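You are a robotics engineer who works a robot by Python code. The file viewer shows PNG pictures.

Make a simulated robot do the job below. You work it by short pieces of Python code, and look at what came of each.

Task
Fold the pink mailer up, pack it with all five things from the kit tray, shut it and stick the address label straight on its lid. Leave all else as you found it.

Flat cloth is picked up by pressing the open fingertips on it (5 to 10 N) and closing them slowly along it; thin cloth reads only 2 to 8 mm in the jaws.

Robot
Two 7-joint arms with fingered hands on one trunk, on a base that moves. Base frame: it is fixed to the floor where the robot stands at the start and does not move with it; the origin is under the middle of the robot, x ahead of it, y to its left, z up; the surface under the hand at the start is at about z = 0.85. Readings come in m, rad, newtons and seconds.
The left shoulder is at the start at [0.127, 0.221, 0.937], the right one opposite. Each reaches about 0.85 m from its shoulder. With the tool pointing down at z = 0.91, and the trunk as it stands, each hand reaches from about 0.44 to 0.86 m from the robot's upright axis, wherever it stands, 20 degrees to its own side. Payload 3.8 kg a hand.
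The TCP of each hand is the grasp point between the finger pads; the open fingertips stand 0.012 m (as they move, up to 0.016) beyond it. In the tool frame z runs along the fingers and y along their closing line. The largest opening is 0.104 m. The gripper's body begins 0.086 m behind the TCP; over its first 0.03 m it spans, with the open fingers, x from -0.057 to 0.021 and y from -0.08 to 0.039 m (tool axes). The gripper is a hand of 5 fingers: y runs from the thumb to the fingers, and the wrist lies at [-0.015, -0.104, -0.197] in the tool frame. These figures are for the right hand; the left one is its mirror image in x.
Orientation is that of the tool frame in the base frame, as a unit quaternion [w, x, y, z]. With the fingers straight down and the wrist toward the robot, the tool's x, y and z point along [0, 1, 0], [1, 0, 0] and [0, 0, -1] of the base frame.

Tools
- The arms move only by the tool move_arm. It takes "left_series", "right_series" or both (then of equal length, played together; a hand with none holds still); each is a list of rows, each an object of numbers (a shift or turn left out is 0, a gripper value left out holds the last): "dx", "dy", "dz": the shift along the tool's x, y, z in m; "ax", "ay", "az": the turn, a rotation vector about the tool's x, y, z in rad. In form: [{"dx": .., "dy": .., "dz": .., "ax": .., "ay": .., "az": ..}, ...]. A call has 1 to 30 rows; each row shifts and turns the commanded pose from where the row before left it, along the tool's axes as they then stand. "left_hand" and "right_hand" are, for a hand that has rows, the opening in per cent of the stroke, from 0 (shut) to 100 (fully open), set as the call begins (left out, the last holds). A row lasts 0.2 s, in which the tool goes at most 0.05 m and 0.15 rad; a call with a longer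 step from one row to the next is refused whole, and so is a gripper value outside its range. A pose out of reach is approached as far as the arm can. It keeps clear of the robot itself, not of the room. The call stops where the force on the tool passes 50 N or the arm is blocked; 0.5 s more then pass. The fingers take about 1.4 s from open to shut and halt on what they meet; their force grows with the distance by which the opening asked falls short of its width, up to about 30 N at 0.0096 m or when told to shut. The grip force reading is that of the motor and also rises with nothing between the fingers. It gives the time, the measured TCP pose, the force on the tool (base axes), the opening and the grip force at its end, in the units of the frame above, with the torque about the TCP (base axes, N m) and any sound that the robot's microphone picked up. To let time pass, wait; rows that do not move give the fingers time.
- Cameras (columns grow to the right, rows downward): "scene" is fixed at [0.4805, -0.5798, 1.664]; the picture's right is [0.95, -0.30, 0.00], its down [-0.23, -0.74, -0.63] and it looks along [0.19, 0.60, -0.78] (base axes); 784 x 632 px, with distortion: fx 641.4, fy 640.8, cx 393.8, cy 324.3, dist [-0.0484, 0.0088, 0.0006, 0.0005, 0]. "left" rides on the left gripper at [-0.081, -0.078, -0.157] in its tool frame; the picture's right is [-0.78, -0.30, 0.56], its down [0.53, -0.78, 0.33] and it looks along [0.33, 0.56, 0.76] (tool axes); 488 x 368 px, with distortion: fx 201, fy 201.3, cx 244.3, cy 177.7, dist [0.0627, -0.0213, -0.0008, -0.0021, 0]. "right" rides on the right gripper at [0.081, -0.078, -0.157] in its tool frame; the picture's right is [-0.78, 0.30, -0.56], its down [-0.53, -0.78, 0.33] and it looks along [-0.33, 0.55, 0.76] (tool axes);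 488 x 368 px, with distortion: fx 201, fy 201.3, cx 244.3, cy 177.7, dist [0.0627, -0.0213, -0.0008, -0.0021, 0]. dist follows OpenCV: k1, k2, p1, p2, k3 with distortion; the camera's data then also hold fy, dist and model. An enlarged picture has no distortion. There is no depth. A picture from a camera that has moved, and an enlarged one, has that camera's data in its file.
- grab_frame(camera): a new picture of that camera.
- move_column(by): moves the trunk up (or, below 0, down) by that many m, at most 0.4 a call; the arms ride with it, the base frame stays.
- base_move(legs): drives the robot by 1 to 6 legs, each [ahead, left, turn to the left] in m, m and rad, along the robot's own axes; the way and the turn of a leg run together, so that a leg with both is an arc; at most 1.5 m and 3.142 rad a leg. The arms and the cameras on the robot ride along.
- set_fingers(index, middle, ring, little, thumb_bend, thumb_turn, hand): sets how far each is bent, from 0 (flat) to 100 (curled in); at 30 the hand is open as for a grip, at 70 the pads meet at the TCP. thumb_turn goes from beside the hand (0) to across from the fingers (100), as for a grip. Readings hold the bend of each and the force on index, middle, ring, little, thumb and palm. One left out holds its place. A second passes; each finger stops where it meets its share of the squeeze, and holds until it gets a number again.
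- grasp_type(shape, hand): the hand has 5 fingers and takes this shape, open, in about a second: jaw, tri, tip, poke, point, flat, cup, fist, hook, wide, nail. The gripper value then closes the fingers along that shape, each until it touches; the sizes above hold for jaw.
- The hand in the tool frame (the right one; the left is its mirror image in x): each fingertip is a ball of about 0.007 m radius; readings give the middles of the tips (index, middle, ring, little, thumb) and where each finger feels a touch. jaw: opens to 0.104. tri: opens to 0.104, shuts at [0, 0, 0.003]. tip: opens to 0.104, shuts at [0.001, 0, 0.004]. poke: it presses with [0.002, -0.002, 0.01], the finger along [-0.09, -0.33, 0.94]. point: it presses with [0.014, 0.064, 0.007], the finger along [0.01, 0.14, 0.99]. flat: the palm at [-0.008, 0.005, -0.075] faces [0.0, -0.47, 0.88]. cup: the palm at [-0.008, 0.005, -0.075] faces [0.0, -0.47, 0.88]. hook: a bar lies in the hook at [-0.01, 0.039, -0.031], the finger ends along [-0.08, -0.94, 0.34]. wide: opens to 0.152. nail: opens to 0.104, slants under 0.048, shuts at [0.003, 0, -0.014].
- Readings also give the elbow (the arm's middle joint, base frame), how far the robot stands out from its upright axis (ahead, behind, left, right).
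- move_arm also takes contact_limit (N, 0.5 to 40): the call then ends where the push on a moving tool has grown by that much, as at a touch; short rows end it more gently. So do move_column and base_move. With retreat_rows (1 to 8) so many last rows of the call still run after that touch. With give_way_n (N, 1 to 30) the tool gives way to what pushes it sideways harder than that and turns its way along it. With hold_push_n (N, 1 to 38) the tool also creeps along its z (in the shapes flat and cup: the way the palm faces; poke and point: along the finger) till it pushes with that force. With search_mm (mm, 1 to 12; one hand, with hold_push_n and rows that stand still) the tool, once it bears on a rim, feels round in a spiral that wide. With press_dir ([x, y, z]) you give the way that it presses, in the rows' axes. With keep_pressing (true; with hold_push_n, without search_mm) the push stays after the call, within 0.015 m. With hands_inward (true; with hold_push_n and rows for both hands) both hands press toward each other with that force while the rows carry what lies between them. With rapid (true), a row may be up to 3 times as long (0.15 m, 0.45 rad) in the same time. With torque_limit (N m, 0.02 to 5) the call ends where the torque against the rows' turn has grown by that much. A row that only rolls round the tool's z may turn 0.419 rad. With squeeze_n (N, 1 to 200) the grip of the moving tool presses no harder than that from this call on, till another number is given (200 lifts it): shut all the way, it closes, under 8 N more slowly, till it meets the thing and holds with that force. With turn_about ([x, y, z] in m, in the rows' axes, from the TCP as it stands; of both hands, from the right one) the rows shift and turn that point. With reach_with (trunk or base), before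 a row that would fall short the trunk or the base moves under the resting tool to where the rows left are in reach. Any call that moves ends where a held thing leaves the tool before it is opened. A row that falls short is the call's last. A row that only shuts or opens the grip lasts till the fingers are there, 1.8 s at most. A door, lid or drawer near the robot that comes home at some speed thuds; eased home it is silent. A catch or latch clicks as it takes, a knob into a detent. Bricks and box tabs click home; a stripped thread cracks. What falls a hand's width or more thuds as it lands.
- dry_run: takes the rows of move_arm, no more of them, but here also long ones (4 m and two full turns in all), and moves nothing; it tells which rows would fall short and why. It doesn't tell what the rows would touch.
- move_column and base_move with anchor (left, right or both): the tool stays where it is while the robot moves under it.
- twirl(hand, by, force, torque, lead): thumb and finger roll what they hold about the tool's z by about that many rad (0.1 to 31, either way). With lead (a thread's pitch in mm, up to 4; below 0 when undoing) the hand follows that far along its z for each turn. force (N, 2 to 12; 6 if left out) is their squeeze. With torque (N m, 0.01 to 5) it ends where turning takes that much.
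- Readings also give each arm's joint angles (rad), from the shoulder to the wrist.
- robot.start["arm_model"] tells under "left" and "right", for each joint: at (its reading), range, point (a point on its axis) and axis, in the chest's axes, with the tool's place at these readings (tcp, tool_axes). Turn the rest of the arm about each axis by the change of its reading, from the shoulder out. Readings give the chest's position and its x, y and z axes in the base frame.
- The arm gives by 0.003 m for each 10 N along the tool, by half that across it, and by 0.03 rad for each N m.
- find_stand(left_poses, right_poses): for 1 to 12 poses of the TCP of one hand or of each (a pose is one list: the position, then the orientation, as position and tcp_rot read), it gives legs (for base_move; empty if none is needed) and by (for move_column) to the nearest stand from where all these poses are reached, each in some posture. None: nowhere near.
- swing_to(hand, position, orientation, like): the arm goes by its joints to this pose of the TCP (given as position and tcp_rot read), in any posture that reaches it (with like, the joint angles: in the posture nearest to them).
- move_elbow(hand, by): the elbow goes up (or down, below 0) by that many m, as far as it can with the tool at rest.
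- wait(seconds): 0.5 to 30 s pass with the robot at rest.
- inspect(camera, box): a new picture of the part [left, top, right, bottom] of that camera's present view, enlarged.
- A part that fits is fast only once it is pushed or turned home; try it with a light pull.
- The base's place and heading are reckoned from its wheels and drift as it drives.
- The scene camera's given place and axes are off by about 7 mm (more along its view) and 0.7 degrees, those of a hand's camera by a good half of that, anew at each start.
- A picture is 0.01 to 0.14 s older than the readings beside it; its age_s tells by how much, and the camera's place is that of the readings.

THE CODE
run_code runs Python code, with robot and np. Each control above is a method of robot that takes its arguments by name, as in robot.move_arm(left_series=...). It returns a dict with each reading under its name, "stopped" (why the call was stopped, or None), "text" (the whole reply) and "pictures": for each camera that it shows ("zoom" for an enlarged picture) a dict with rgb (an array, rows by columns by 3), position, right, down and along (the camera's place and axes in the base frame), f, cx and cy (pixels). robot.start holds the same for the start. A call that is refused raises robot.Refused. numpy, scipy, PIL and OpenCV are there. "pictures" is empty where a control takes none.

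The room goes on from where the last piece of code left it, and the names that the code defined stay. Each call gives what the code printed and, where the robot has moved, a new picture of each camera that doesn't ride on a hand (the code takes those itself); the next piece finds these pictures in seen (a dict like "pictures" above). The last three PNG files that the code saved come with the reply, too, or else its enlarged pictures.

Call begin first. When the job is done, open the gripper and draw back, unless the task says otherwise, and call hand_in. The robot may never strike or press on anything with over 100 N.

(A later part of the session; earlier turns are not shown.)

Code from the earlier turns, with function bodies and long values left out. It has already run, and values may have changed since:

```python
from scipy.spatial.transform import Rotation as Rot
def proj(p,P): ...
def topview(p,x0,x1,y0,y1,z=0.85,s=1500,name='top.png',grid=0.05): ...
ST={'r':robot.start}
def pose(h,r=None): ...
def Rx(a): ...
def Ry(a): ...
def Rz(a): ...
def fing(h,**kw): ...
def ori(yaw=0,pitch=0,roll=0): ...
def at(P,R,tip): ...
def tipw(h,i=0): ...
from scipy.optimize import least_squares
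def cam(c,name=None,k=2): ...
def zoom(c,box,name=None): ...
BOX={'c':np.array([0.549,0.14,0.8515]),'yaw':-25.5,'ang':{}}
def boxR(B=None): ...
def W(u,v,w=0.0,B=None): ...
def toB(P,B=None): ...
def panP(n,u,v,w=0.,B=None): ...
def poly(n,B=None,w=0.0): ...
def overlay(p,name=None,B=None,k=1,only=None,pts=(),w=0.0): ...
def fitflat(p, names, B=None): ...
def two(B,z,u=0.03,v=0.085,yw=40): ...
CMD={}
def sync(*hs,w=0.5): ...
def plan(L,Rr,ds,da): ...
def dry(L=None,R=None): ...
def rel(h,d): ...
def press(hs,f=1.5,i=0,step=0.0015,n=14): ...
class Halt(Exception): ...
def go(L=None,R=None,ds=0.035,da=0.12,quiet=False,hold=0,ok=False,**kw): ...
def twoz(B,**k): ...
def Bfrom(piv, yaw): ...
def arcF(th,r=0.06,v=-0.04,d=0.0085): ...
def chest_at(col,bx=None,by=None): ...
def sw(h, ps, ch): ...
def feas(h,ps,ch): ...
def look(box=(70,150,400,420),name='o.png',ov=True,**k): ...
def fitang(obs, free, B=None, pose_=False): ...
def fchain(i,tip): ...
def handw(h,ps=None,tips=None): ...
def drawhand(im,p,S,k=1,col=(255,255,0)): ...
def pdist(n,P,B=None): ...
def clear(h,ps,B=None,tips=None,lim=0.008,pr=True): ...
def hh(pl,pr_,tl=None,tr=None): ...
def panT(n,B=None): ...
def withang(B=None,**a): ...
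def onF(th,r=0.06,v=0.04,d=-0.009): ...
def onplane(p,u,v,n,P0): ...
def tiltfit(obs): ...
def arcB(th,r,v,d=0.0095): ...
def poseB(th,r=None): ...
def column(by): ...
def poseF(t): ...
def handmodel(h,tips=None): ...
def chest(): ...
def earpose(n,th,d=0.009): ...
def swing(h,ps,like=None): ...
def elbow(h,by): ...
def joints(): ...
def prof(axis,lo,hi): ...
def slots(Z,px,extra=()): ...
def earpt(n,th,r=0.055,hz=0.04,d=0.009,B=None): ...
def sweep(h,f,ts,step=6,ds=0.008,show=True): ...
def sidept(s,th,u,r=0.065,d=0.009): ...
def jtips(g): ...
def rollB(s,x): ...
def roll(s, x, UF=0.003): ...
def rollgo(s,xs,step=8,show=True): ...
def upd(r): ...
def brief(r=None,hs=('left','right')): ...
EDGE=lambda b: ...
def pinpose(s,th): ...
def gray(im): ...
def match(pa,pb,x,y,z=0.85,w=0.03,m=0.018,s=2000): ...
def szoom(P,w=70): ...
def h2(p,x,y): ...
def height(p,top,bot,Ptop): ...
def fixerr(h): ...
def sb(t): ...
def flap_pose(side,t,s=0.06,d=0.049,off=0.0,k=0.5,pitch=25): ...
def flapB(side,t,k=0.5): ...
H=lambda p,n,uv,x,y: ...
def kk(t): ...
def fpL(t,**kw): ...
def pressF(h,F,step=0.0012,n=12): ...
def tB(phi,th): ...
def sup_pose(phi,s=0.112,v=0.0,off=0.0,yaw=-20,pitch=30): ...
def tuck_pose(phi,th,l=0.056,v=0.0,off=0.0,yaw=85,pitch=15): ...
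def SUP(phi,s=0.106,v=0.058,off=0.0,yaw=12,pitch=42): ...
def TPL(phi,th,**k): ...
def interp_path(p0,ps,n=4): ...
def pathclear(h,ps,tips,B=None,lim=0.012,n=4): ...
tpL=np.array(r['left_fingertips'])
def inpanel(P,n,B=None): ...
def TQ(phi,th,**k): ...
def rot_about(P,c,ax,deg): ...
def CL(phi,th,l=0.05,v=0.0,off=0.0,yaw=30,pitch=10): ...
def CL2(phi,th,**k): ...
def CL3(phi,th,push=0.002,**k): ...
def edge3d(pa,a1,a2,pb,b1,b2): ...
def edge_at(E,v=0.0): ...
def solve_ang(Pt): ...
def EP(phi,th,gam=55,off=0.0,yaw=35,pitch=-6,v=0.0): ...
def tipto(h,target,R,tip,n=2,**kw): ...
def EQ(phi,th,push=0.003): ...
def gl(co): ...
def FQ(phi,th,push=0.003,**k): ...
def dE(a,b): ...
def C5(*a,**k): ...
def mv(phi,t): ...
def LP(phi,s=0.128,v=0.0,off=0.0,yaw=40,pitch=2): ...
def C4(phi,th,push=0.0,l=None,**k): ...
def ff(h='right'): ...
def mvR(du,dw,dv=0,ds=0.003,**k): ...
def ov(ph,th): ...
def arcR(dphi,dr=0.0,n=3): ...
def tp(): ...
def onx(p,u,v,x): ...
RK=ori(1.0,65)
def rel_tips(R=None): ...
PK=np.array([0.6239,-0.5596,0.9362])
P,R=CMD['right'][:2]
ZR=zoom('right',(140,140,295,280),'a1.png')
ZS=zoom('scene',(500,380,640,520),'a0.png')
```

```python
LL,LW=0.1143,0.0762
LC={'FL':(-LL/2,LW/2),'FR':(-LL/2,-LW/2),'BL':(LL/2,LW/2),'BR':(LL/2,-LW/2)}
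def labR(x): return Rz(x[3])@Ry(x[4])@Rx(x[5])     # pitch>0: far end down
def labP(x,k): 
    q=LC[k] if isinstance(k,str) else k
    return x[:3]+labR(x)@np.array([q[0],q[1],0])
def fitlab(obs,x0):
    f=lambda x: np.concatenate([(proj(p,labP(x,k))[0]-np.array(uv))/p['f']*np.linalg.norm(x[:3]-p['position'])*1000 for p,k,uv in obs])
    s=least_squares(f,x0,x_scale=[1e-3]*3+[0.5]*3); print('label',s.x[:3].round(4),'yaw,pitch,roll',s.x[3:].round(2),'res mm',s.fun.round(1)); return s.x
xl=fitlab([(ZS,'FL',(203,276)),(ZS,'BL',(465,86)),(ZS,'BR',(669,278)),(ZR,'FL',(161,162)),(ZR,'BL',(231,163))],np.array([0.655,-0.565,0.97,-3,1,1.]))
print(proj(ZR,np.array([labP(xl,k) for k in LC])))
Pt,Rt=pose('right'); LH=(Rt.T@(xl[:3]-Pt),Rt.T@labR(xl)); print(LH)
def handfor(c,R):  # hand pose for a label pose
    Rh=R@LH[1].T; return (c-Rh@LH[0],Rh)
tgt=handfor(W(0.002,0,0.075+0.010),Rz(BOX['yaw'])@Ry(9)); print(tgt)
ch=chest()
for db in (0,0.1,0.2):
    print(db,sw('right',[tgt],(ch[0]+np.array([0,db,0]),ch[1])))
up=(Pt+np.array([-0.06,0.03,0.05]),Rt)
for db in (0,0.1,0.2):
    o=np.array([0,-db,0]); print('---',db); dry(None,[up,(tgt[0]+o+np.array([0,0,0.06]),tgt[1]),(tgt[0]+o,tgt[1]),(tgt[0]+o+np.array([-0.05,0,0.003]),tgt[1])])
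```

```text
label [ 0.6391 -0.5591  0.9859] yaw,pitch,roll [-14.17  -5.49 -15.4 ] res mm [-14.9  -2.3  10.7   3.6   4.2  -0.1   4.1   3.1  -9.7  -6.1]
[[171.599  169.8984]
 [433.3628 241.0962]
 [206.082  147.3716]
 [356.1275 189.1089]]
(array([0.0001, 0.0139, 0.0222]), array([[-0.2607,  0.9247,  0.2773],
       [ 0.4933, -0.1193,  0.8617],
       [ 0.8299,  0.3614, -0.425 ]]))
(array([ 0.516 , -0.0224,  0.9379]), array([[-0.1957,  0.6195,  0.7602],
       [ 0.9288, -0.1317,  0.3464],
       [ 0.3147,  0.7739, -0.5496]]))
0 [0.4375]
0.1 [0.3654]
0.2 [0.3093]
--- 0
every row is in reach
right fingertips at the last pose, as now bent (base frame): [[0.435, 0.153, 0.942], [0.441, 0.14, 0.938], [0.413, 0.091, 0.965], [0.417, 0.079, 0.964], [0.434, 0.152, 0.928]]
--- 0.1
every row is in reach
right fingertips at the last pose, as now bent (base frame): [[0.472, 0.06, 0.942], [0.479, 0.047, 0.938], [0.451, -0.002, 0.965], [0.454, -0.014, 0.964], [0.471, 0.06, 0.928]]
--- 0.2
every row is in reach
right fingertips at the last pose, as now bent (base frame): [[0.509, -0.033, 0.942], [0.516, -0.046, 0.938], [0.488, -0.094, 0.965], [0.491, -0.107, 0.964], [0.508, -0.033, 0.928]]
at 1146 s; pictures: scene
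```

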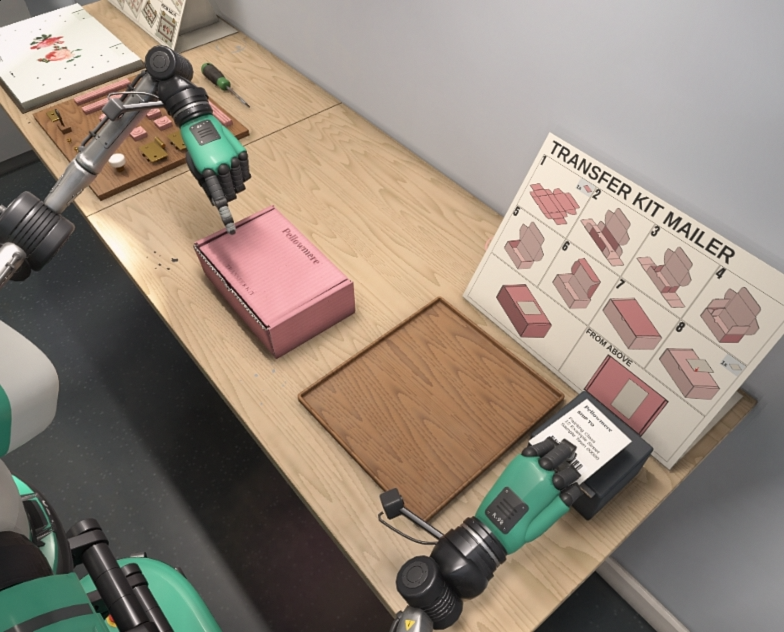

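```python
xl=fitlab([(ZS,'FL',(203,276)),(ZS,'BL',(465,86)),(ZS,'BR',(669,278)),(ZR,'BL',(161,162)),(ZR,'FL',(231,163))],np.array([0.655,-0.565,0.97,-3,1,1.]))
print(proj(ZR,np.array([labP(xl,k) for k in LC])))
Pt,Rt=pose('right'); LH=(Rt.T@(xl[:3]-Pt),Rt.T@labR(xl)); print(LH)
for i in (0,1,4): print(i,(labR(xl).T@(tipw('right',i)-xl[:3])).round(4))
tgt=handfor(W(0.002,0,0.075+0.010),Rz(BOX['yaw'])@Ry(9)); print(tgt)
ch=chest()
up=(Pt+np.array([-0.06,0.03,0.05]),Rt)
for db in (0,0.1,0.2):
    o=np.array([0,-db,0]); print('---',db,sw('right',[tgt],(ch[0]-o,ch[1]))); dry(None,[up,(tgt[0]+o+np.array([0,0,0.06]),tgt[1]),(tgt[0]+o,tgt[1]),(tgt[0]+o+np.array([-0.05,0,0.003]),tgt[1])])
```

```text
label [ 0.6538 -0.5616  0.9694] yaw,pitch,roll [0.11 8.   4.55] res mm [-0.1  0.5  0.1 -0.2  0.5  0.4 -0.6 -0.3 -0.1 -0.3]
[[230.7581 162.1977]
 [412.2342 292.9863]
 [159.5116 161.3108]
 [280.7448 244.6465]]
(array([-0.0026,  0.0052,  0.0425]), array([[-0.0149,  0.9963, -0.0848],
       [ 0.2938,  0.0854,  0.952 ],
       [ 0.9557, -0.0108, -0.294 ]]))
0 [-0.0468  0.0077  0.0053]
1 [-0.0488 -0.0068  0.0067]
4 [-0.0437  0.002  -0.0072]
(array([ 0.501 , -0.013 ,  0.9503]), array([[-0.0081,  0.4408,  0.8976],
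       [ 0.9966,  0.0766, -0.0286],
       [-0.0814,  0.8943, -0.4399]]))
--- 0 [0.4739]
every row is in reach
right fingertips at the last pose, as now bent (base frame): [[0.418, 0.157, 0.951], [0.422, 0.143, 0.953], [0.376, 0.11, 0.979], [0.376, 0.098, 0.983], [0.421, 0.153, 0.939]]
--- 0.1 [0.3932]
every row is in reach
right fingertips at the last pose, as now bent (base frame): [[0.455, 0.064, 0.952], [0.459, 0.05, 0.954], [0.413, 0.017, 0.98], [0.413, 0.005, 0.983], [0.458, 0.06, 0.939]]
--- 0.2 [0.3234]
every row is in reach
right fingertips at the last pose, as now bent (base frame): [[0.492, -0.028, 0.952], [0.496, -0.043, 0.954], [0.45, -0.076, 0.98], [0.45, -0.088, 0.983], [0.495, -0.033, 0.939]]
at 1146 s; pictures: scene
```

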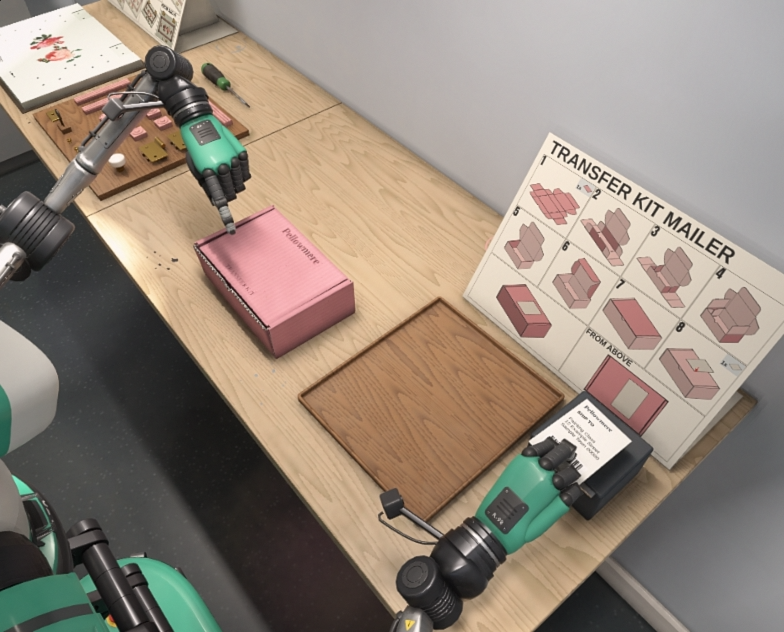

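```python
PL,RL=CMD['left'][:2]
print(RL, np.degrees(np.arctan2(RL[1,1],RL[0,1])), np.degrees(np.arcsin(np.hypot(RL[0,2],RL[1,2]))))
RV=ori(-60,0)
v1=(np.array([0.56,0.10,1.03]),RV)
dry([v1],None)
go(L=[(PL+np.array([0.02,0.05,0.01]),RL),v1]); print(joints())
PLc=cam('left',False)
overlay(PLc,'a1.png',k=2,only=['lid','F','SR','SL','B'])
ZS=look((175,185,375,365),'a0.png',only=['lid','F','SR'],k=1.5)
```

```text
[[ 0.9973 -0.0719 -0.016 ]
 [-0.0736 -0.9748 -0.2105]
 [-0.0005  0.2112 -0.9775]] -94.21718506870512 12.189882232262969
every row is in reach
left fingertips at the last pose, as now bent (base frame): [[0.523, 0.25, 1.03], [0.483, 0.312, 1.087], [0.49, 0.325, 1.092], [0.498, 0.335, 1.097], [0.504, 0.269, 1.064]]
L tip [0.5792 0.0388 1.0294] err [ 0.1  0.4 -0.4] 0.002 F [-0.1  0.4  0. ] gap 0.0276 ff [0.0, 0.1, 0.1, 0.0, 0.0, 0.1]
left [1.974, 0.785, -0.979, 1.014, 1.752, -1.707, -0.73] [0.2418 0.2059 1.0535]
right [1.737, 1.482, -1.552, 1.981, -0.62, -0.593, 2.1] [ 0.093  -0.7146  1.0093]
None
at 1148 s; pictures: scene, a1.png, a0.png
```

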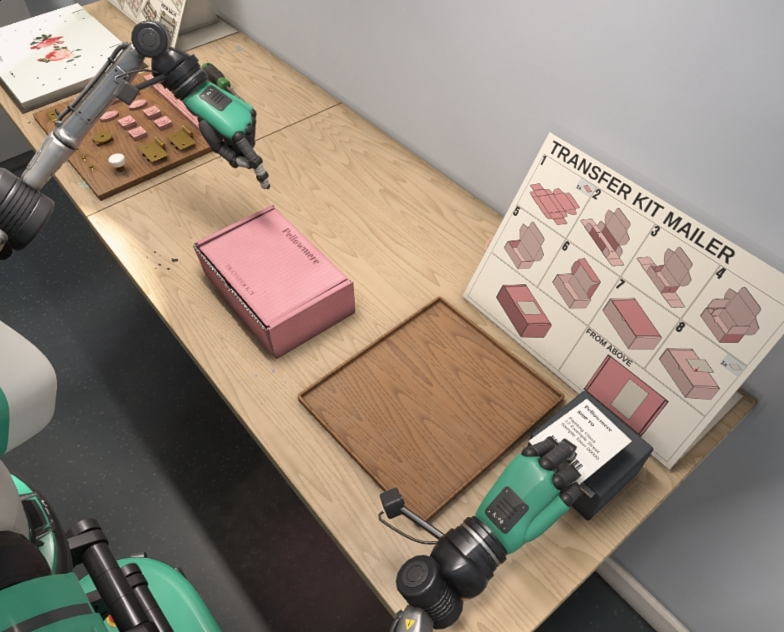

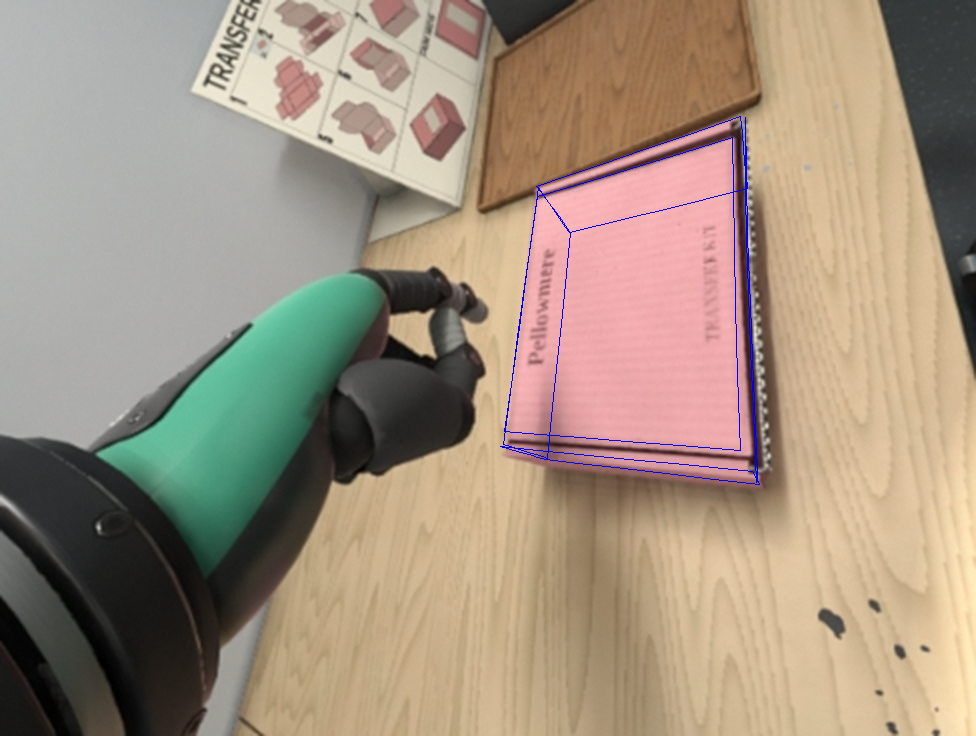

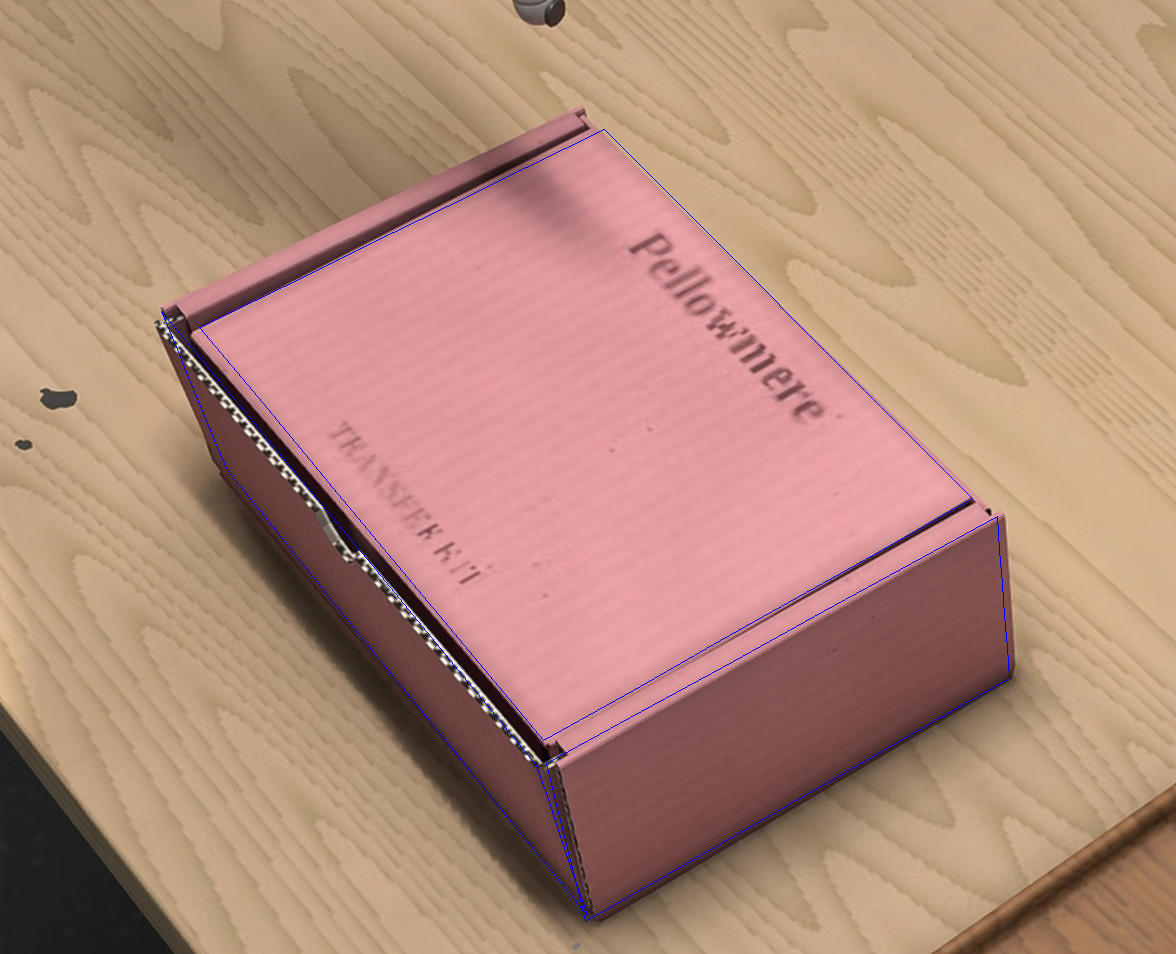

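```python
ZL=zoom('left',(220,45,420,255))
def tv(p,z=0.9265,s=3500,name=None): return topview(p,0.44,0.635,-0.15,0.115,z=z,s=s,name=name,grid=0.02)
tv(ZS,name='a0.png'); tv(ZL,name='a1.png');
```

```text
at 1148 s; pictures: a0.png, a1.png
```

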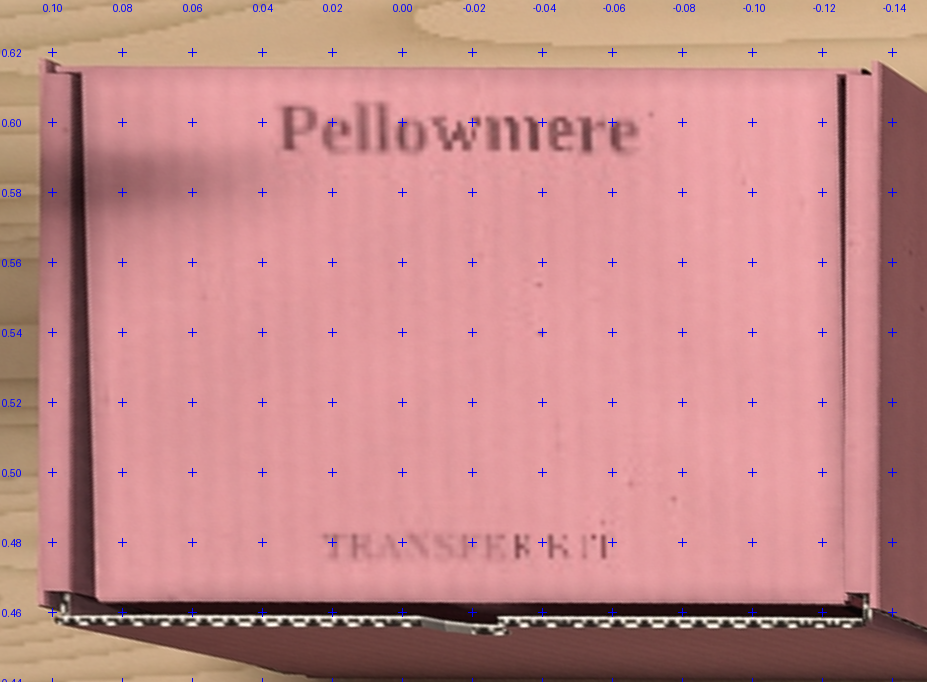

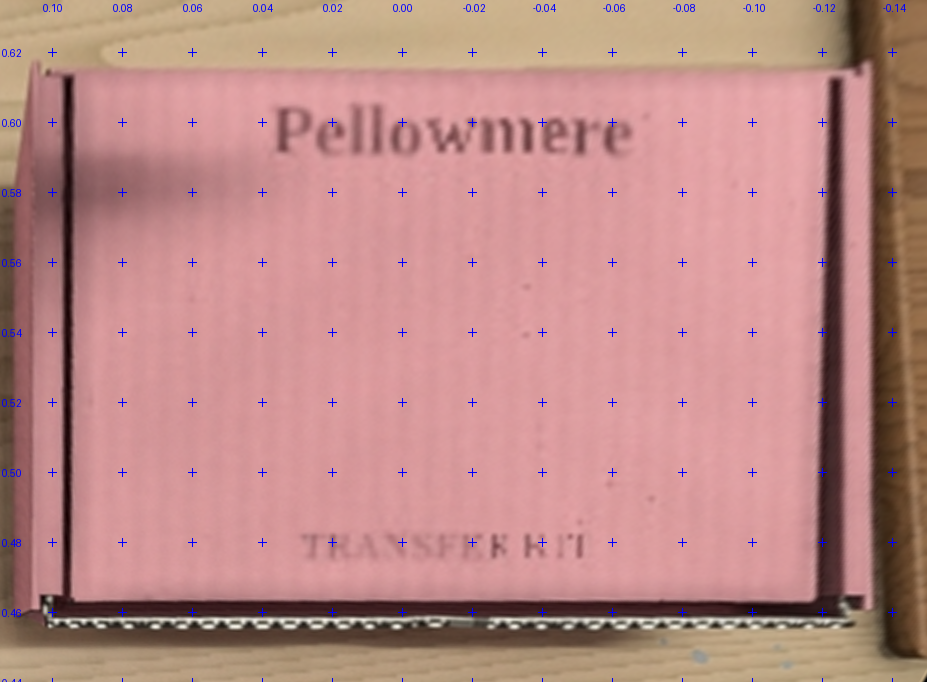

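```python
BOX['c']=np.array([0.5385,-0.0155,0.8515]); BOX['yaw']=-0.2
LIDC=np.array([0.5395,-0.0155]); lidz=lambda a: 0.9228+(a-0.49)*0.0245
def labpose(pitch,gap,da=0,db=0,dyaw=0,roll=0):
    Rl=Rz(BOX['yaw']+dyaw)@Ry(pitch)@Rx(roll)
    far=np.array([LIDC[0]+LL/2+da,LIDC[1]+db,lidz(LIDC[0]+LL/2)+gap])
    return far-Rl@np.array([LL/2,0,0]),Rl
hv=handfor(*labpose(7.5,0.025))
Pt,Rt=CMD['right'][:2]
path=[(Pt+np.array([-0.04,0.01,0.025]),Rt),(np.array([0.53,-0.40,1.01]),Rt),(np.array([hv[0][0],-0.16,1.005]),hv[1]),(hv[0]+np.array([0,0,0.015]),hv[1]),hv]
print([hh(CMD['left'][:2],q) for q in path[-3:]])
dry(None,path)
go(R=path,ds=0.02,hold=2); tp(); print(joints())
ZS=zoom('scene',(190,195,350,335),'a0.png'); ZL=zoom('left',(220,45,420,255),'a1.png'); ZR=zoom('right',(110,130,290,290),'a2.png')
```

```text
[(0.192, 'ix3', 'ix2'), (0.08, 'ix3', 'ix2'), (0.085, 'ix3', 'ix2')]
every row is in reach
right fingertips at the last pose, as now bent (base frame): [[0.462, 0.175, 0.969], [0.466, 0.161, 0.971], [0.42, 0.127, 0.995], [0.421, 0.115, 0.998], [0.466, 0.171, 0.956]]
R tip [ 0.4958 -0.0077  0.9695] err [ 1.5 -0.2  0.3] 0.005 F [ 0.  -0.4 -0.2] gap 0.0001 ff [3.0, 2.5, 0.0, 0.1, 5.4, 0.1]
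bend [75.0, 75.0, 100.0, 100.0, 66.0, 100.0] ff [3.0, 2.5, 0.0, 0.1, 5.4, 0.1] idx [ 0.0053 -0.0029 -0.0039] mid [-0.0092 -0.0034 -0.0061] th [ 0.0015 -0.0122  0.0029] | line 41.1 deg, d 0.012
left [1.977, 0.784, -0.977, 1.016, 1.752, -1.709, -0.73] [0.2399 0.2043 1.0539]
right [1.73, -0.115, -1.611, 1.635, -0.365, -1.731, 1.463] [ 0.3164 -0.3622  0.9698]
None
at 1156 s; pictures: scene, a0.png, a1.png, a2.png
```

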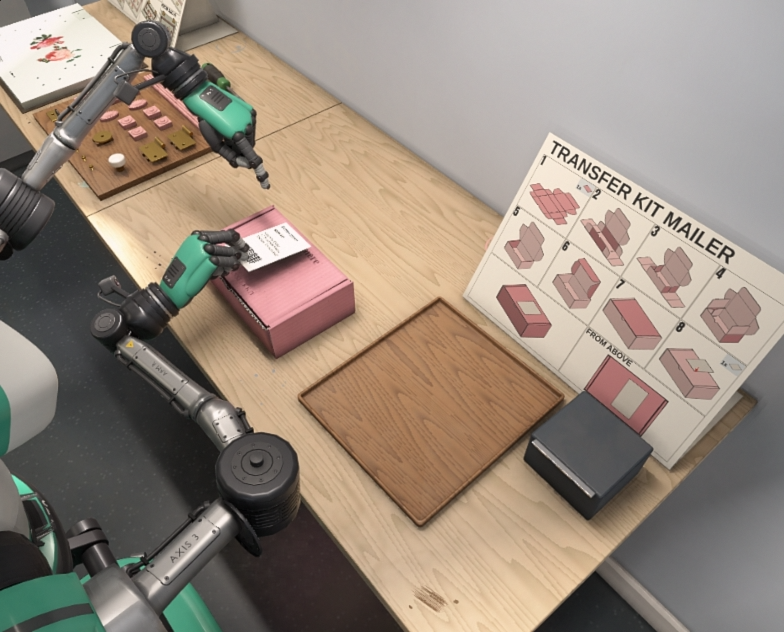

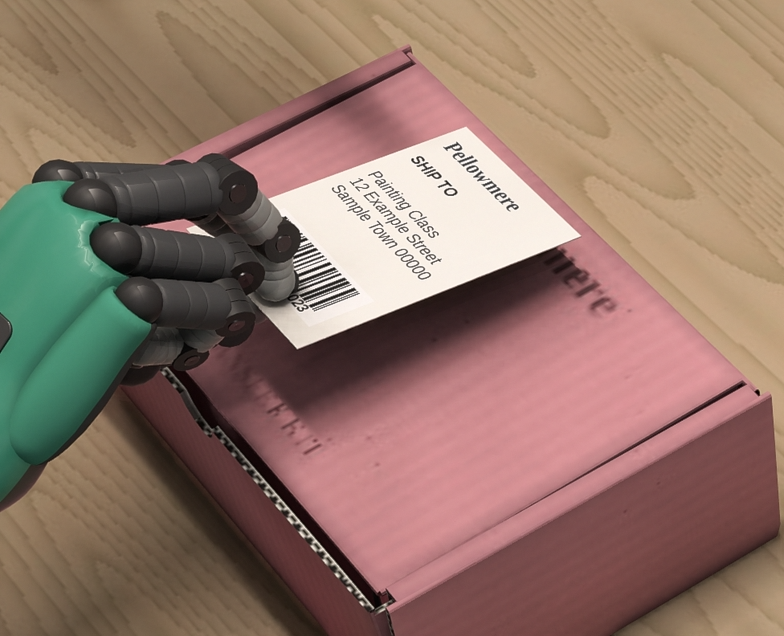

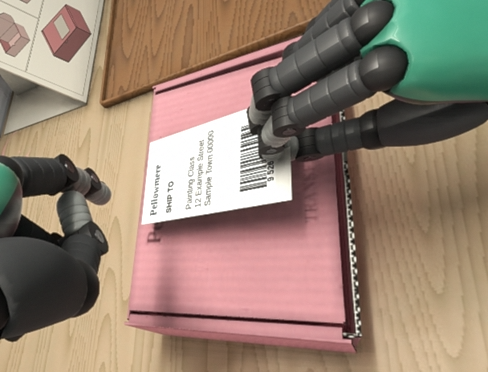

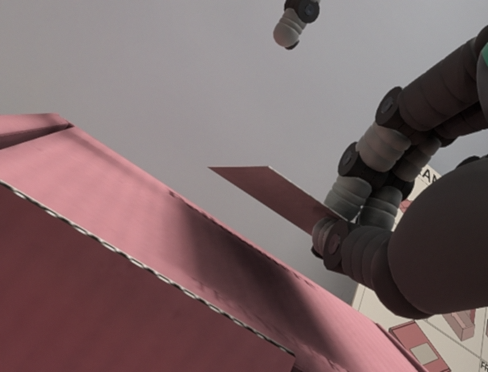

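```python
ZL=zoom('left',(250,80,400,200),'a1.png')
ZR=zoom('right',(160,180,270,265),'a2.png')
x0=np.r_[labpose(7.5,0.025)[0],8,7,0.1]
xl=fitlab([(ZS,'FR',(297,348)),(ZS,'BL',(466,127)),(ZS,'BR',(580,237)),(ZS,'FL',(187,228))],x0)
for p in (ZL,ZR): print(proj(p,np.array([labP(xl,k) for k in LC])).round(0).tolist())
print(ST['r']['right_touch'])
```

```text
label [ 0.544  -0.0075  0.9528] yaw,pitch,roll [-0.4   7.96 -0.84] res mm [-0.  0. -0.  0.  0. -0.  0. -0.]
[[303.0, 255.0], [300.0, 74.0], [47.0, 293.0], [62.0, 152.0]]
[[186.0, 100.0], [493.0, 311.0], [89.0, 99.0], [292.0, 233.0]]
[[0.0052, -0.0078, -0.0027], [-0.006, -0.0082, 0.0], None, None, [-0.0001, -0.009, -0.0006]]
at 1156 s; pictures: a1.png, a2.png
```

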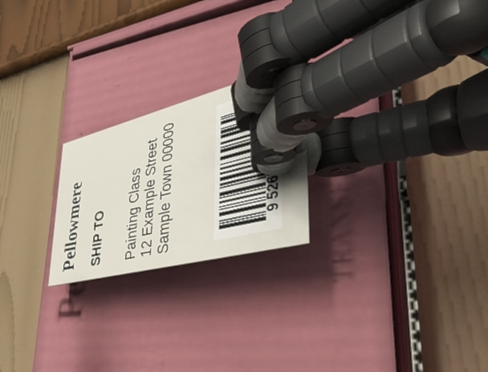

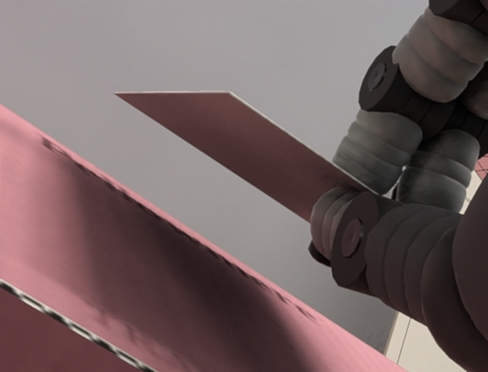

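```python
oS=[(ZS,'FR',(297,348)),(ZS,'BL',(466,127)),(ZS,'BR',(580,237)),(ZS,'FL',(187,228))]
oL=[(ZL,'FL',(309.5,243)),(ZL,'BL',(49,285)),(ZL,'BR',(63,143))]
oR=[(ZR,'BL',(114,94)),(ZR,'FL',(231,92))]
xl=fitlab(oS+oL+oR,xl); fitlab(oS+oL,xl); fitlab(oS+oR,xl); fitlab(oL+oR,xl)
print('wanted',labpose(7.5,0.025)[0])
for k in LC: print(k,labP(xl,k).round(4))
for i in (0,1,4): print(i,(labR(xl).T@(tipw('right',i)-xl[:3])).round(4))
print(brief())
```

```text
label [ 0.5418 -0.0114  0.957 ] yaw,pitch,roll [ 0.01  8.33 -0.52] res mm [-0.3  0.2 -0.8 -0.2 -0.1  0.  -1.  -0.2 -1.  -2.3 -0.5 -0.9  0.  -0.5 -1.4  0.2 -1.7  0.2]
label [ 0.5421 -0.0107  0.9559] yaw,pitch,roll [-0.21  8.05 -1.33] res mm [-0.4  0.2 -0.5  0.4 -0.  -0.1 -0.7  0.6 -1.1 -0.2 -0.3  0.  -0.1  0. ]
label [ 0.5418 -0.0126  0.958 ] yaw,pitch,roll [-0.19  8.27 -0.79] res mm [-0.   0.1 -0.1 -0.2  0.5 -0.  -0.5 -0.3  0.   0.3 -0.   0.2]
label [ 0.541  -0.0109  0.9574] yaw,pitch,roll [ 0.05  8.12 -0.33] res mm [ 0.1 -2.1 -0.2 -0.7  0.4 -0.5 -1.4 -0.5 -1.7 -0.3]
wanted [ 0.54   -0.0153  0.9579]
FL [0.4852 0.0267 0.965 ]
FR [ 0.4853 -0.0495  0.9657]
BL [0.5983 0.0267 0.9484]
BR [ 0.5984 -0.0495  0.9491]
0 [-0.0473  0.0037  0.0057]
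1 [-0.0494 -0.0108  0.0069]
4 [-0.0434 -0.0009 -0.0049]
L tip [0.579  0.0383 1.03  ] err [ 0.  -0.1  0.1] 0.004 F [-0.4 -0.8 -0.7] gap 0.0276 ff [0.0, 0.1, 0.1, 0.0, 0.1, 0.1]
R tip [ 0.4958 -0.0077  0.9695] err [ 1.5 -0.2  0.3] 0.005 F [ 0.  -0.4 -0.2] gap 0.0001 ff [3.0, 2.5, 0.0, 0.1, 5.4, 0.1]
None
at 1156 s; pictures: none, as the robot has not moved
```

```python
def relab(xl):
    global LH
    Pt,Rt=pose('right'); LH=(Rt.T@(xl[:3]-Pt),Rt.T@labR(xl))
def labnow():
    Pt,Rt=pose('right'); Rl=Rt@LH[1]; e=Rot.from_matrix(Rl).as_euler('ZYX',degrees=True); return np.r_[Pt+Rt@LH[0],e]
xl[3]=-0.1; relab(xl)
q=handfor(*labpose(7.8,0.006))
RLp=ori(-65,0)
lt=lambda z,a=0.590,b=-0.0155: at(np.array([a,b,z]),RLp,tpL[0])
print(hh(lt(0.935),handfor(*labpose(7.5,0))), hh(lt(0.975),q)); print(sw('left',[lt(0.935),lt(0.975)],chest()))
dry([lt(0.975),lt(0.93)],None)
go(L=lt(0.975),R=q,ds=0.008,hold=2); tp()
print(labnow().round(4))
ZS=zoom('scene',(210,205,340,315),'a0.png')
PLc=cam('left',False); c=proj(PLc,labnow()[:3])[0]; ZL=zoom('left',(c[0]-75,c[1]-60,c[0]+75,c[1]+60),'a1.png')
ZR=zoom('right',(160,180,270,265),'a2.png')
x0=labnow()
for p in (ZS,ZL,ZR): print({k:proj(p,labP(x0,k))[0].round(0).tolist() for k in LC})
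```

```text
(0.064, 'th2', 'ix2') (0.072, 'th2', 'ix2')
[0.5508 0.5607]
every row is in reach
left fingertips at the last pose, as now bent (base frame): [[0.553, 0.203, 0.93], [0.519, 0.268, 0.987], [0.527, 0.281, 0.992], [0.535, 0.289, 0.997], [0.536, 0.223, 0.964]]
L tip [ 0.5898 -0.0183  0.9752] err [ 0.1 -1.6  0.5] 0.006 F [0.1 0.4 0.4] gap 0.0276 ff [0.0, 0.0, 0.0, 0.1, 0.0, 0.0]
R tip [ 0.4937 -0.0126  0.9519] err [-0.2 -1.1  0.7] 0.005 F [ 0.3 -0.1 -0.1] gap 0.0001 ff [3.0, 2.3, 0.0, 0.1, 5.4, 0.0]
bend [75.0, 75.0, 100.0, 100.0, 66.0, 100.0] ff [3.0, 2.3, 0.0, 0.1, 5.4, 0.0] idx [ 0.0053 -0.0029 -0.0039] mid [-0.0092 -0.0034 -0.0061] th [ 0.0015 -0.0122  0.0029] | line 41.1 deg, d 0.012
[ 0.5398 -0.0164  0.9397 -0.1769  7.973  -0.1967]
{'FL': [113.0, 289.0], 'FR': [254.0, 445.0], 'BL': [466.0, 157.0], 'BR': [612.0, 300.0]}
{'FL': [441.0, 263.0], 'FR': [408.0, 32.0], 'BL': [116.0, 314.0], 'BR': [124.0, 140.0]}
{'FL': [217.0, 89.0], 'FR': [518.0, 301.0], 'BL': [105.0, 93.0], 'BR': [306.0, 228.0]}
at 1158 s; pictures: scene, a0.png, a1.png, a2.png
```

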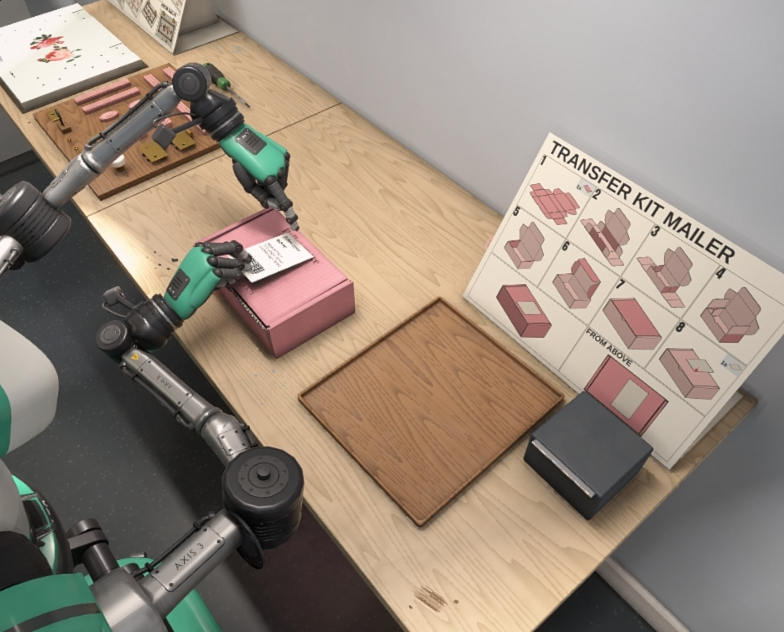

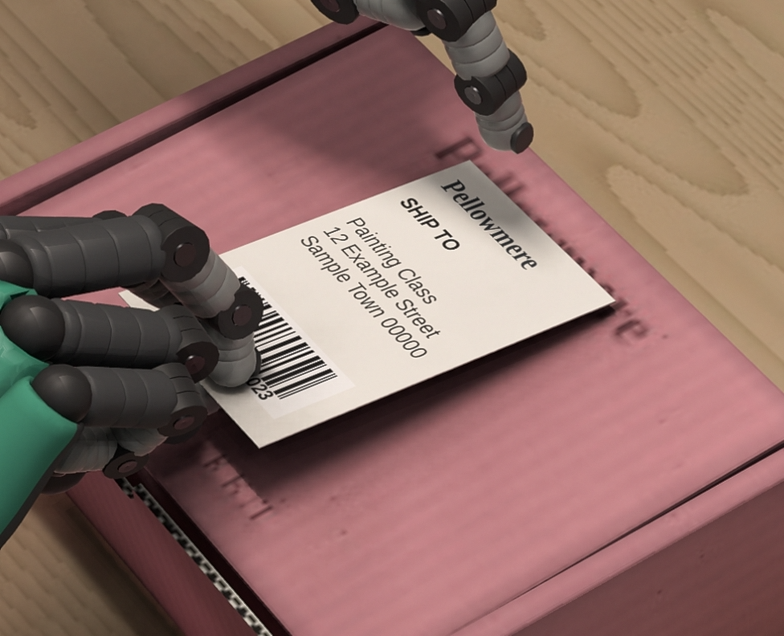

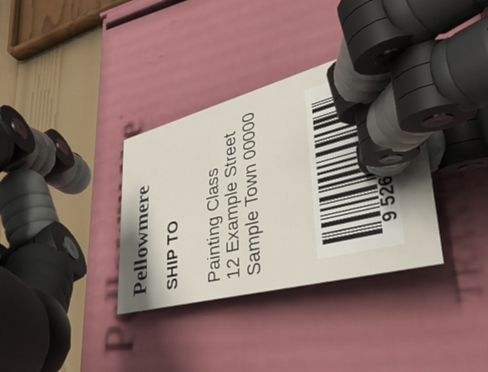

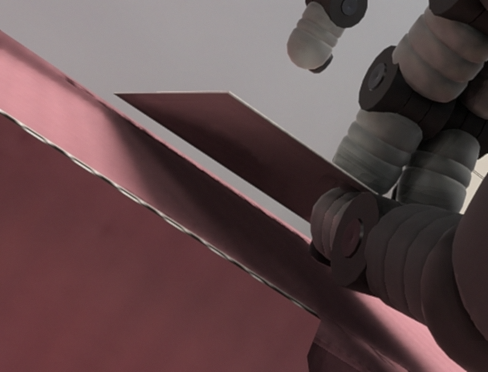

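```python
oS=[(ZS,'FR',(259,447)),(ZS,'BL',(470,160)),(ZS,'BR',(615,301)),(ZS,'FL',(119,292))]
oL=[(ZL,'FL',(443,264)),(ZL,'BL',(117,314)),(ZL,'BR',(123,140))]
oR=[(ZR,'BL',(114,94)),(ZR,'FL',(231,92))]
xl=fitlab(oS+oL+oR,x0); fitlab(oS+oL,x0)
for k in LC: P_=labP(xl,k); print(k,P_.round(4),round((P_[2]-lidz(P_[0]))*1000,1))
print('thumb bottom above lid',tipw('right',4)[2]-0.007-lidz(tipw('right',4)[0]))
P,R=CMD['right'][:2]
d=np.r_[LIDC+np.array([0.0005,0])-xl[:2],-0.003]; print(d)
go(R=(P+d,R),ds=0.0015,hold=2); print(labnow().round(4))
ZR=zoom('right',(160,180,270,265),'a2.png')
ZS=zoom('scene',(210,205,340,315),'a0.png')
```

```text
label [ 0.5399 -0.0176  0.94  ] yaw,pitch,roll [ 0.08  8.01 -0.17] res mm [-0.3  0.1 -0.8 -0.5 -0.2  0.1 -0.9 -0.3 -0.9 -2.3 -0.4 -1.   0.1 -0.6 -1.5  0.1 -1.7  0.1]
label [ 0.5403 -0.0168  0.9387] yaw,pitch,roll [-0.13  7.72 -1.01] res mm [-0.3  0.1 -0.5  0.2 -0.1 -0.1 -0.6  0.6 -1.1 -0.1 -0.1 -0.1 -0.   0.1]
FL [0.4833 0.0204 0.9478] 25.2
FR [ 0.4834 -0.0558  0.9481] 25.4
BL [0.5964 0.0206 0.9319] 6.5
BR [ 0.5966 -0.0556  0.9321] 6.7
thumb bottom above lid 0.01096599433244827
[ 0.0001  0.0021 -0.003 ]
R tip [ 0.4935 -0.0125  0.9478] err [-0.4 -3.  -0.4] 0.005 F [-0.1 -0.4  0.1] gap 0.0001 ff [3.0, 2.3, 0.1, 0.0, 5.3, 0.0]
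[ 0.5396 -0.0161  0.9356 -0.0853  7.9483 -0.1717]
at 1159 s; pictures: scene, a2.png, a0.png
```

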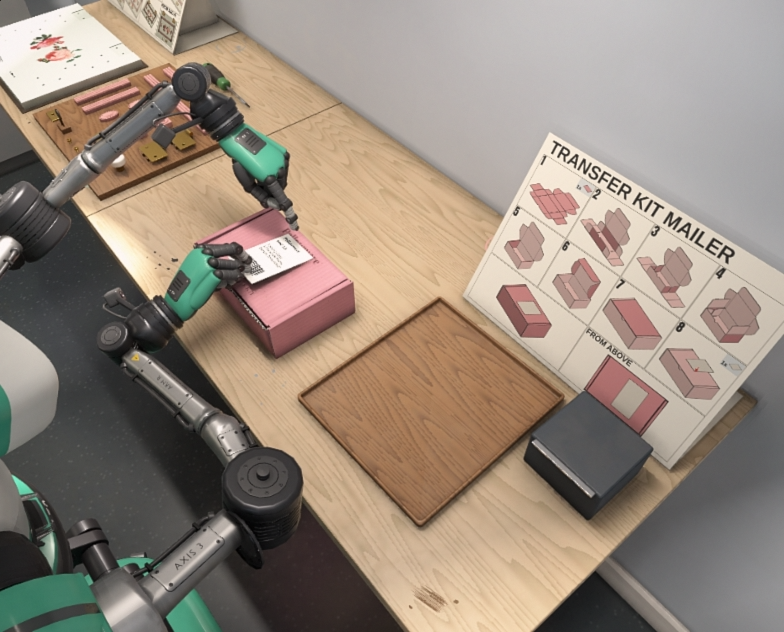

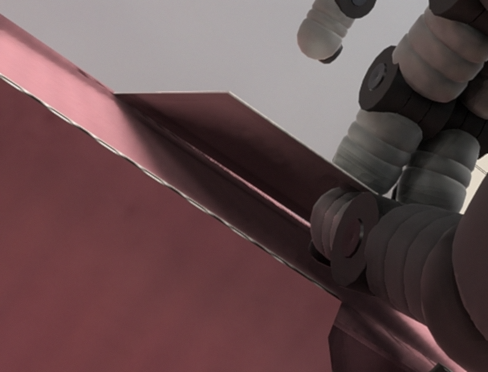

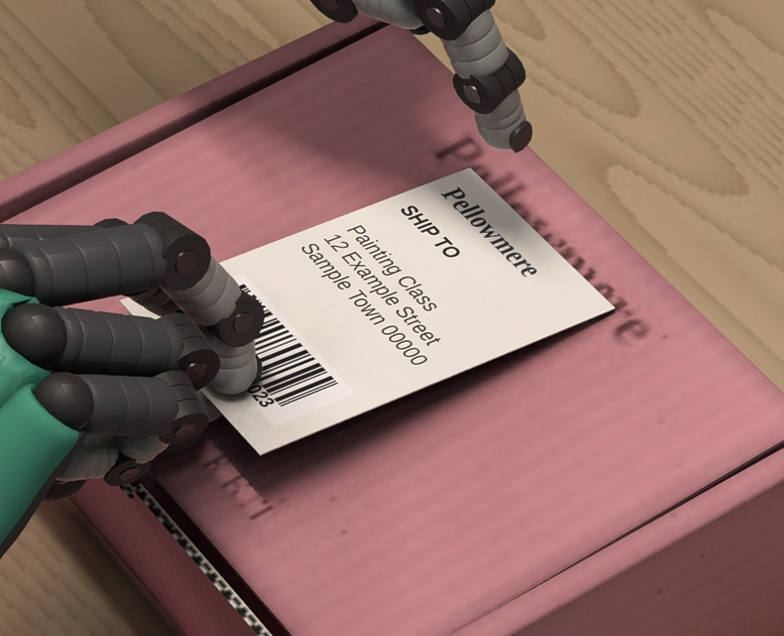

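```python
P,R=CMD['right'][:2]
go(R=(P+np.array([0,0.0005,-0.002]),R),ds=0.001,hold=2); print(labnow().round(4))
P,R=CMD['right'][:2]
go(R=(P+np.array([0,0,-0.002]),R),ds=0.001,hold=2); print(labnow().round(4)); tp()
print('thumb bottom above lid',tipw('right',4)[2]-0.007-lidz(tipw('right',4)[0]))
ZR=zoom('right',(160,180,270,265),'a2.png')
ZS=zoom('scene',(210,205,340,315),'a0.png')
ZL=zoom('left',(c[0]-75,c[1]-60,c[0]+75,c[1]+60),'a1.png')
```

```text
R tip [ 0.4925 -0.0091  0.9439] err [-1.4 -0.1 -2.3] 0.006 F [-0.3 -0.3  0.5] gap 0.0001 ff [3.2, 2.4, 0.0, 0.0, 5.4, 0.1]
[ 0.5386 -0.0127  0.9316 -0.0699  8.083  -0.151 ]
R tip [ 0.4934 -0.0103  0.9457] err [-0.8 -0.4  1.7] 0.006 F [0.5 0.  1.8] gap 0.0001 ff [3.1, 3.3, 0.0, 0.0, 8.3, 0.0]
[ 0.5392 -0.0131  0.9336 -0.0699  8.083  -0.151 ]
bend [75.0, 75.0, 100.0, 100.0, 67.0, 100.0] ff [3.1, 3.3, 0.0, 0.0, 8.3, 0.0] idx [ 0.0044 -0.003  -0.0036] mid [-0.0092 -0.0034 -0.0061] th [ 0.0015 -0.0122  0.0029] | line 40.7 deg, d 0.0119
thumb bottom above lid 0.004984864933117006
at 1161 s; pictures: scene, a2.png, a0.png, a1.png
```

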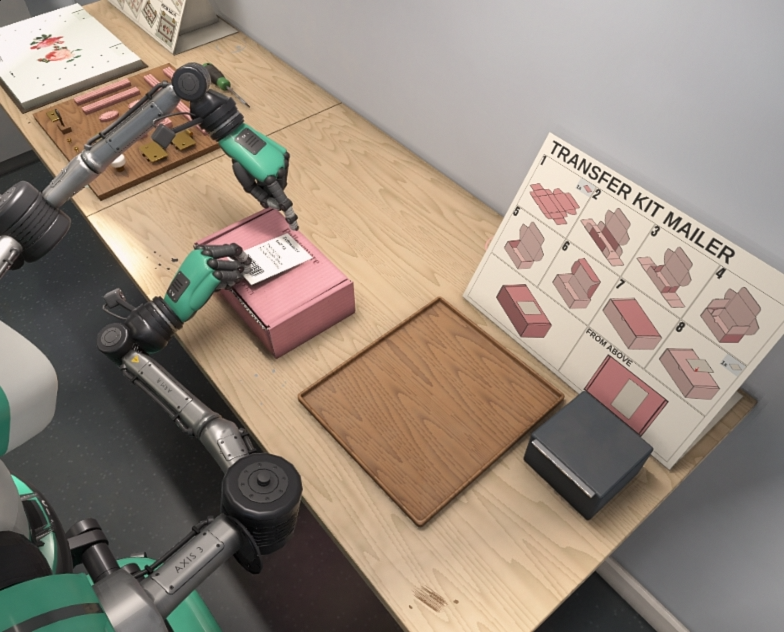

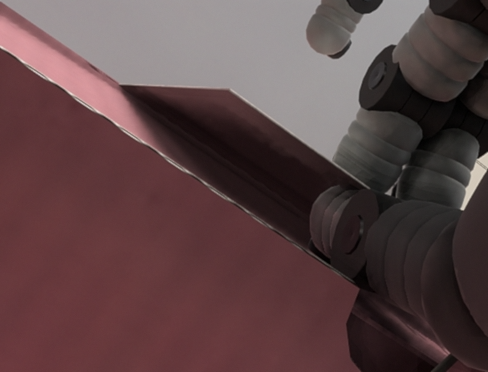

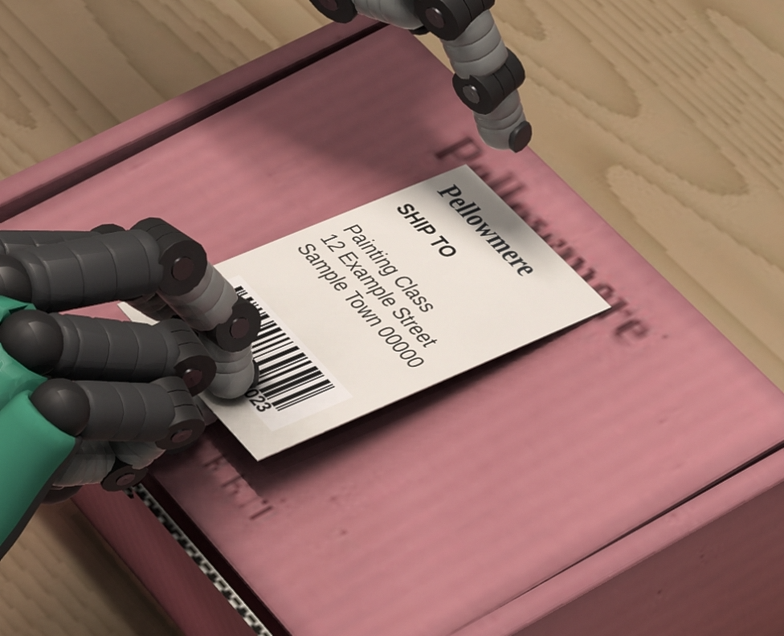

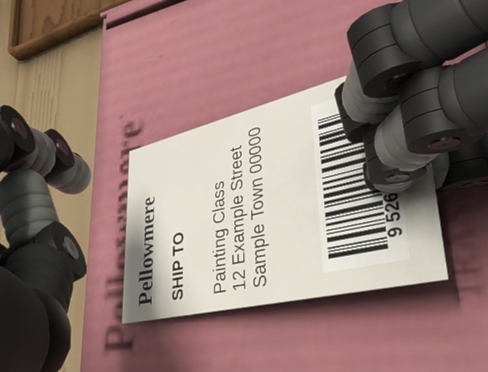

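```python
oS=[(ZS,'FR',(257,461)),(ZS,'BL',(466,165)),(ZS,'BR',(611,309)),(ZS,'FL',(117,305))]
oL=[(ZL,'FL',(447,280)),(ZL,'BL',(122,323)),(ZL,'BR',(129,151))]
oR=[(ZR,'BL',(119,85)),(ZR,'FL',(230,89))]
xl=fitlab(oS+oL+oR,x0); xl=fitlab(oS+oL,x0)
for k in LC: P_=labP(xl,k); print(k,P_.round(4),round((P_[2]-lidz(P_[0]))*1000,1))
```

```text
label [ 0.5398 -0.0143  0.9339] yaw,pitch,roll [0.08 6.8  0.86] res mm [-0.4  0.  -0.7 -0.6 -0.3 -0.  -0.8 -0.9 -0.8 -2.  -0.4 -0.8  0.2 -0.3 -1.1  0.5 -1.3  0.6]
label [ 0.5402 -0.0138  0.9326] yaw,pitch,roll [-0.11  6.4  -0.22] res mm [-0.3  0.2 -0.3  0.2 -0.2 -0.2 -0.3  0.3 -0.8 -0.1 -0.  -0.1  0.   0.1]
FL [0.4835 0.0244 0.9388] 16.2
FR [ 0.4834 -0.0518  0.9391] 16.5
BL [0.5971 0.0242 0.9261] 0.7
BR [ 0.5969 -0.052   0.9264] 0.9
at 1161 s; pictures: none, as the robot has not moved
```

```python
tipto('left',np.array([0.5905,-0.014,0.941]),RLp,tpL[0],n=1,ds=0.01)
for k in range(10):
    PL,RL=CMD['left'][:2]
    go(L=(PL-np.array([0,0,0.0015]),RL),quiet=True,hold=2)
    print(tipw('left',0).round(4),ff('left'),ff()[0])
    if ff('left')[0][0]>2.5: break
ZR=zoom('right',(160,180,270,265),'a2.png')
ZS=zoom('scene',(210,205,340,315),'a0.png')
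```

```text
tip err [-1.2  0.9  0.1]
[ 0.5902 -0.0143  0.9401] (array([0.1, 0. , 0.1, 0. , 0.1, 0. ]), array([ 0.4, -0.2,  0.2])) [3.  2.4 0.  0.  7.8 0. ]
[ 0.5886 -0.0138  0.9403] (array([0. , 0. , 0. , 0. , 0.1, 0. ]), array([-0.3, -0.3, -0.2])) [3.  2.5 0.  0.1 7.8 0.1]
[ 0.5908 -0.014   0.9375] (array([0., 0., 0., 0., 0., 0.]), array([ 0.5,  0.4, -0.5])) [3.  2.4 0.  0.  7.8 0. ]
[ 0.5908 -0.0147  0.9357] (array([0. , 0. , 0. , 0. , 0.1, 0.1]), array([-0.3,  0.2, -0.5])) [3.2 2.4 0.  0.  7.8 0. ]
[ 0.5897 -0.0143  0.9338] (array([1.4, 0.1, 0. , 0. , 0. , 0. ]), array([0. , 0.3, 0.6])) [2.8 2.4 0.  0.  7.7 0.1]
[ 0.5917 -0.014   0.9343] (array([3.3, 0. , 0. , 0. , 0.1, 0.1]), array([-0.3,  1. ,  3.1])) [3.1 2.5 0.1 0.1 7.9 0. ]
at 1169 s; pictures: scene, a2.png, a0.png
```

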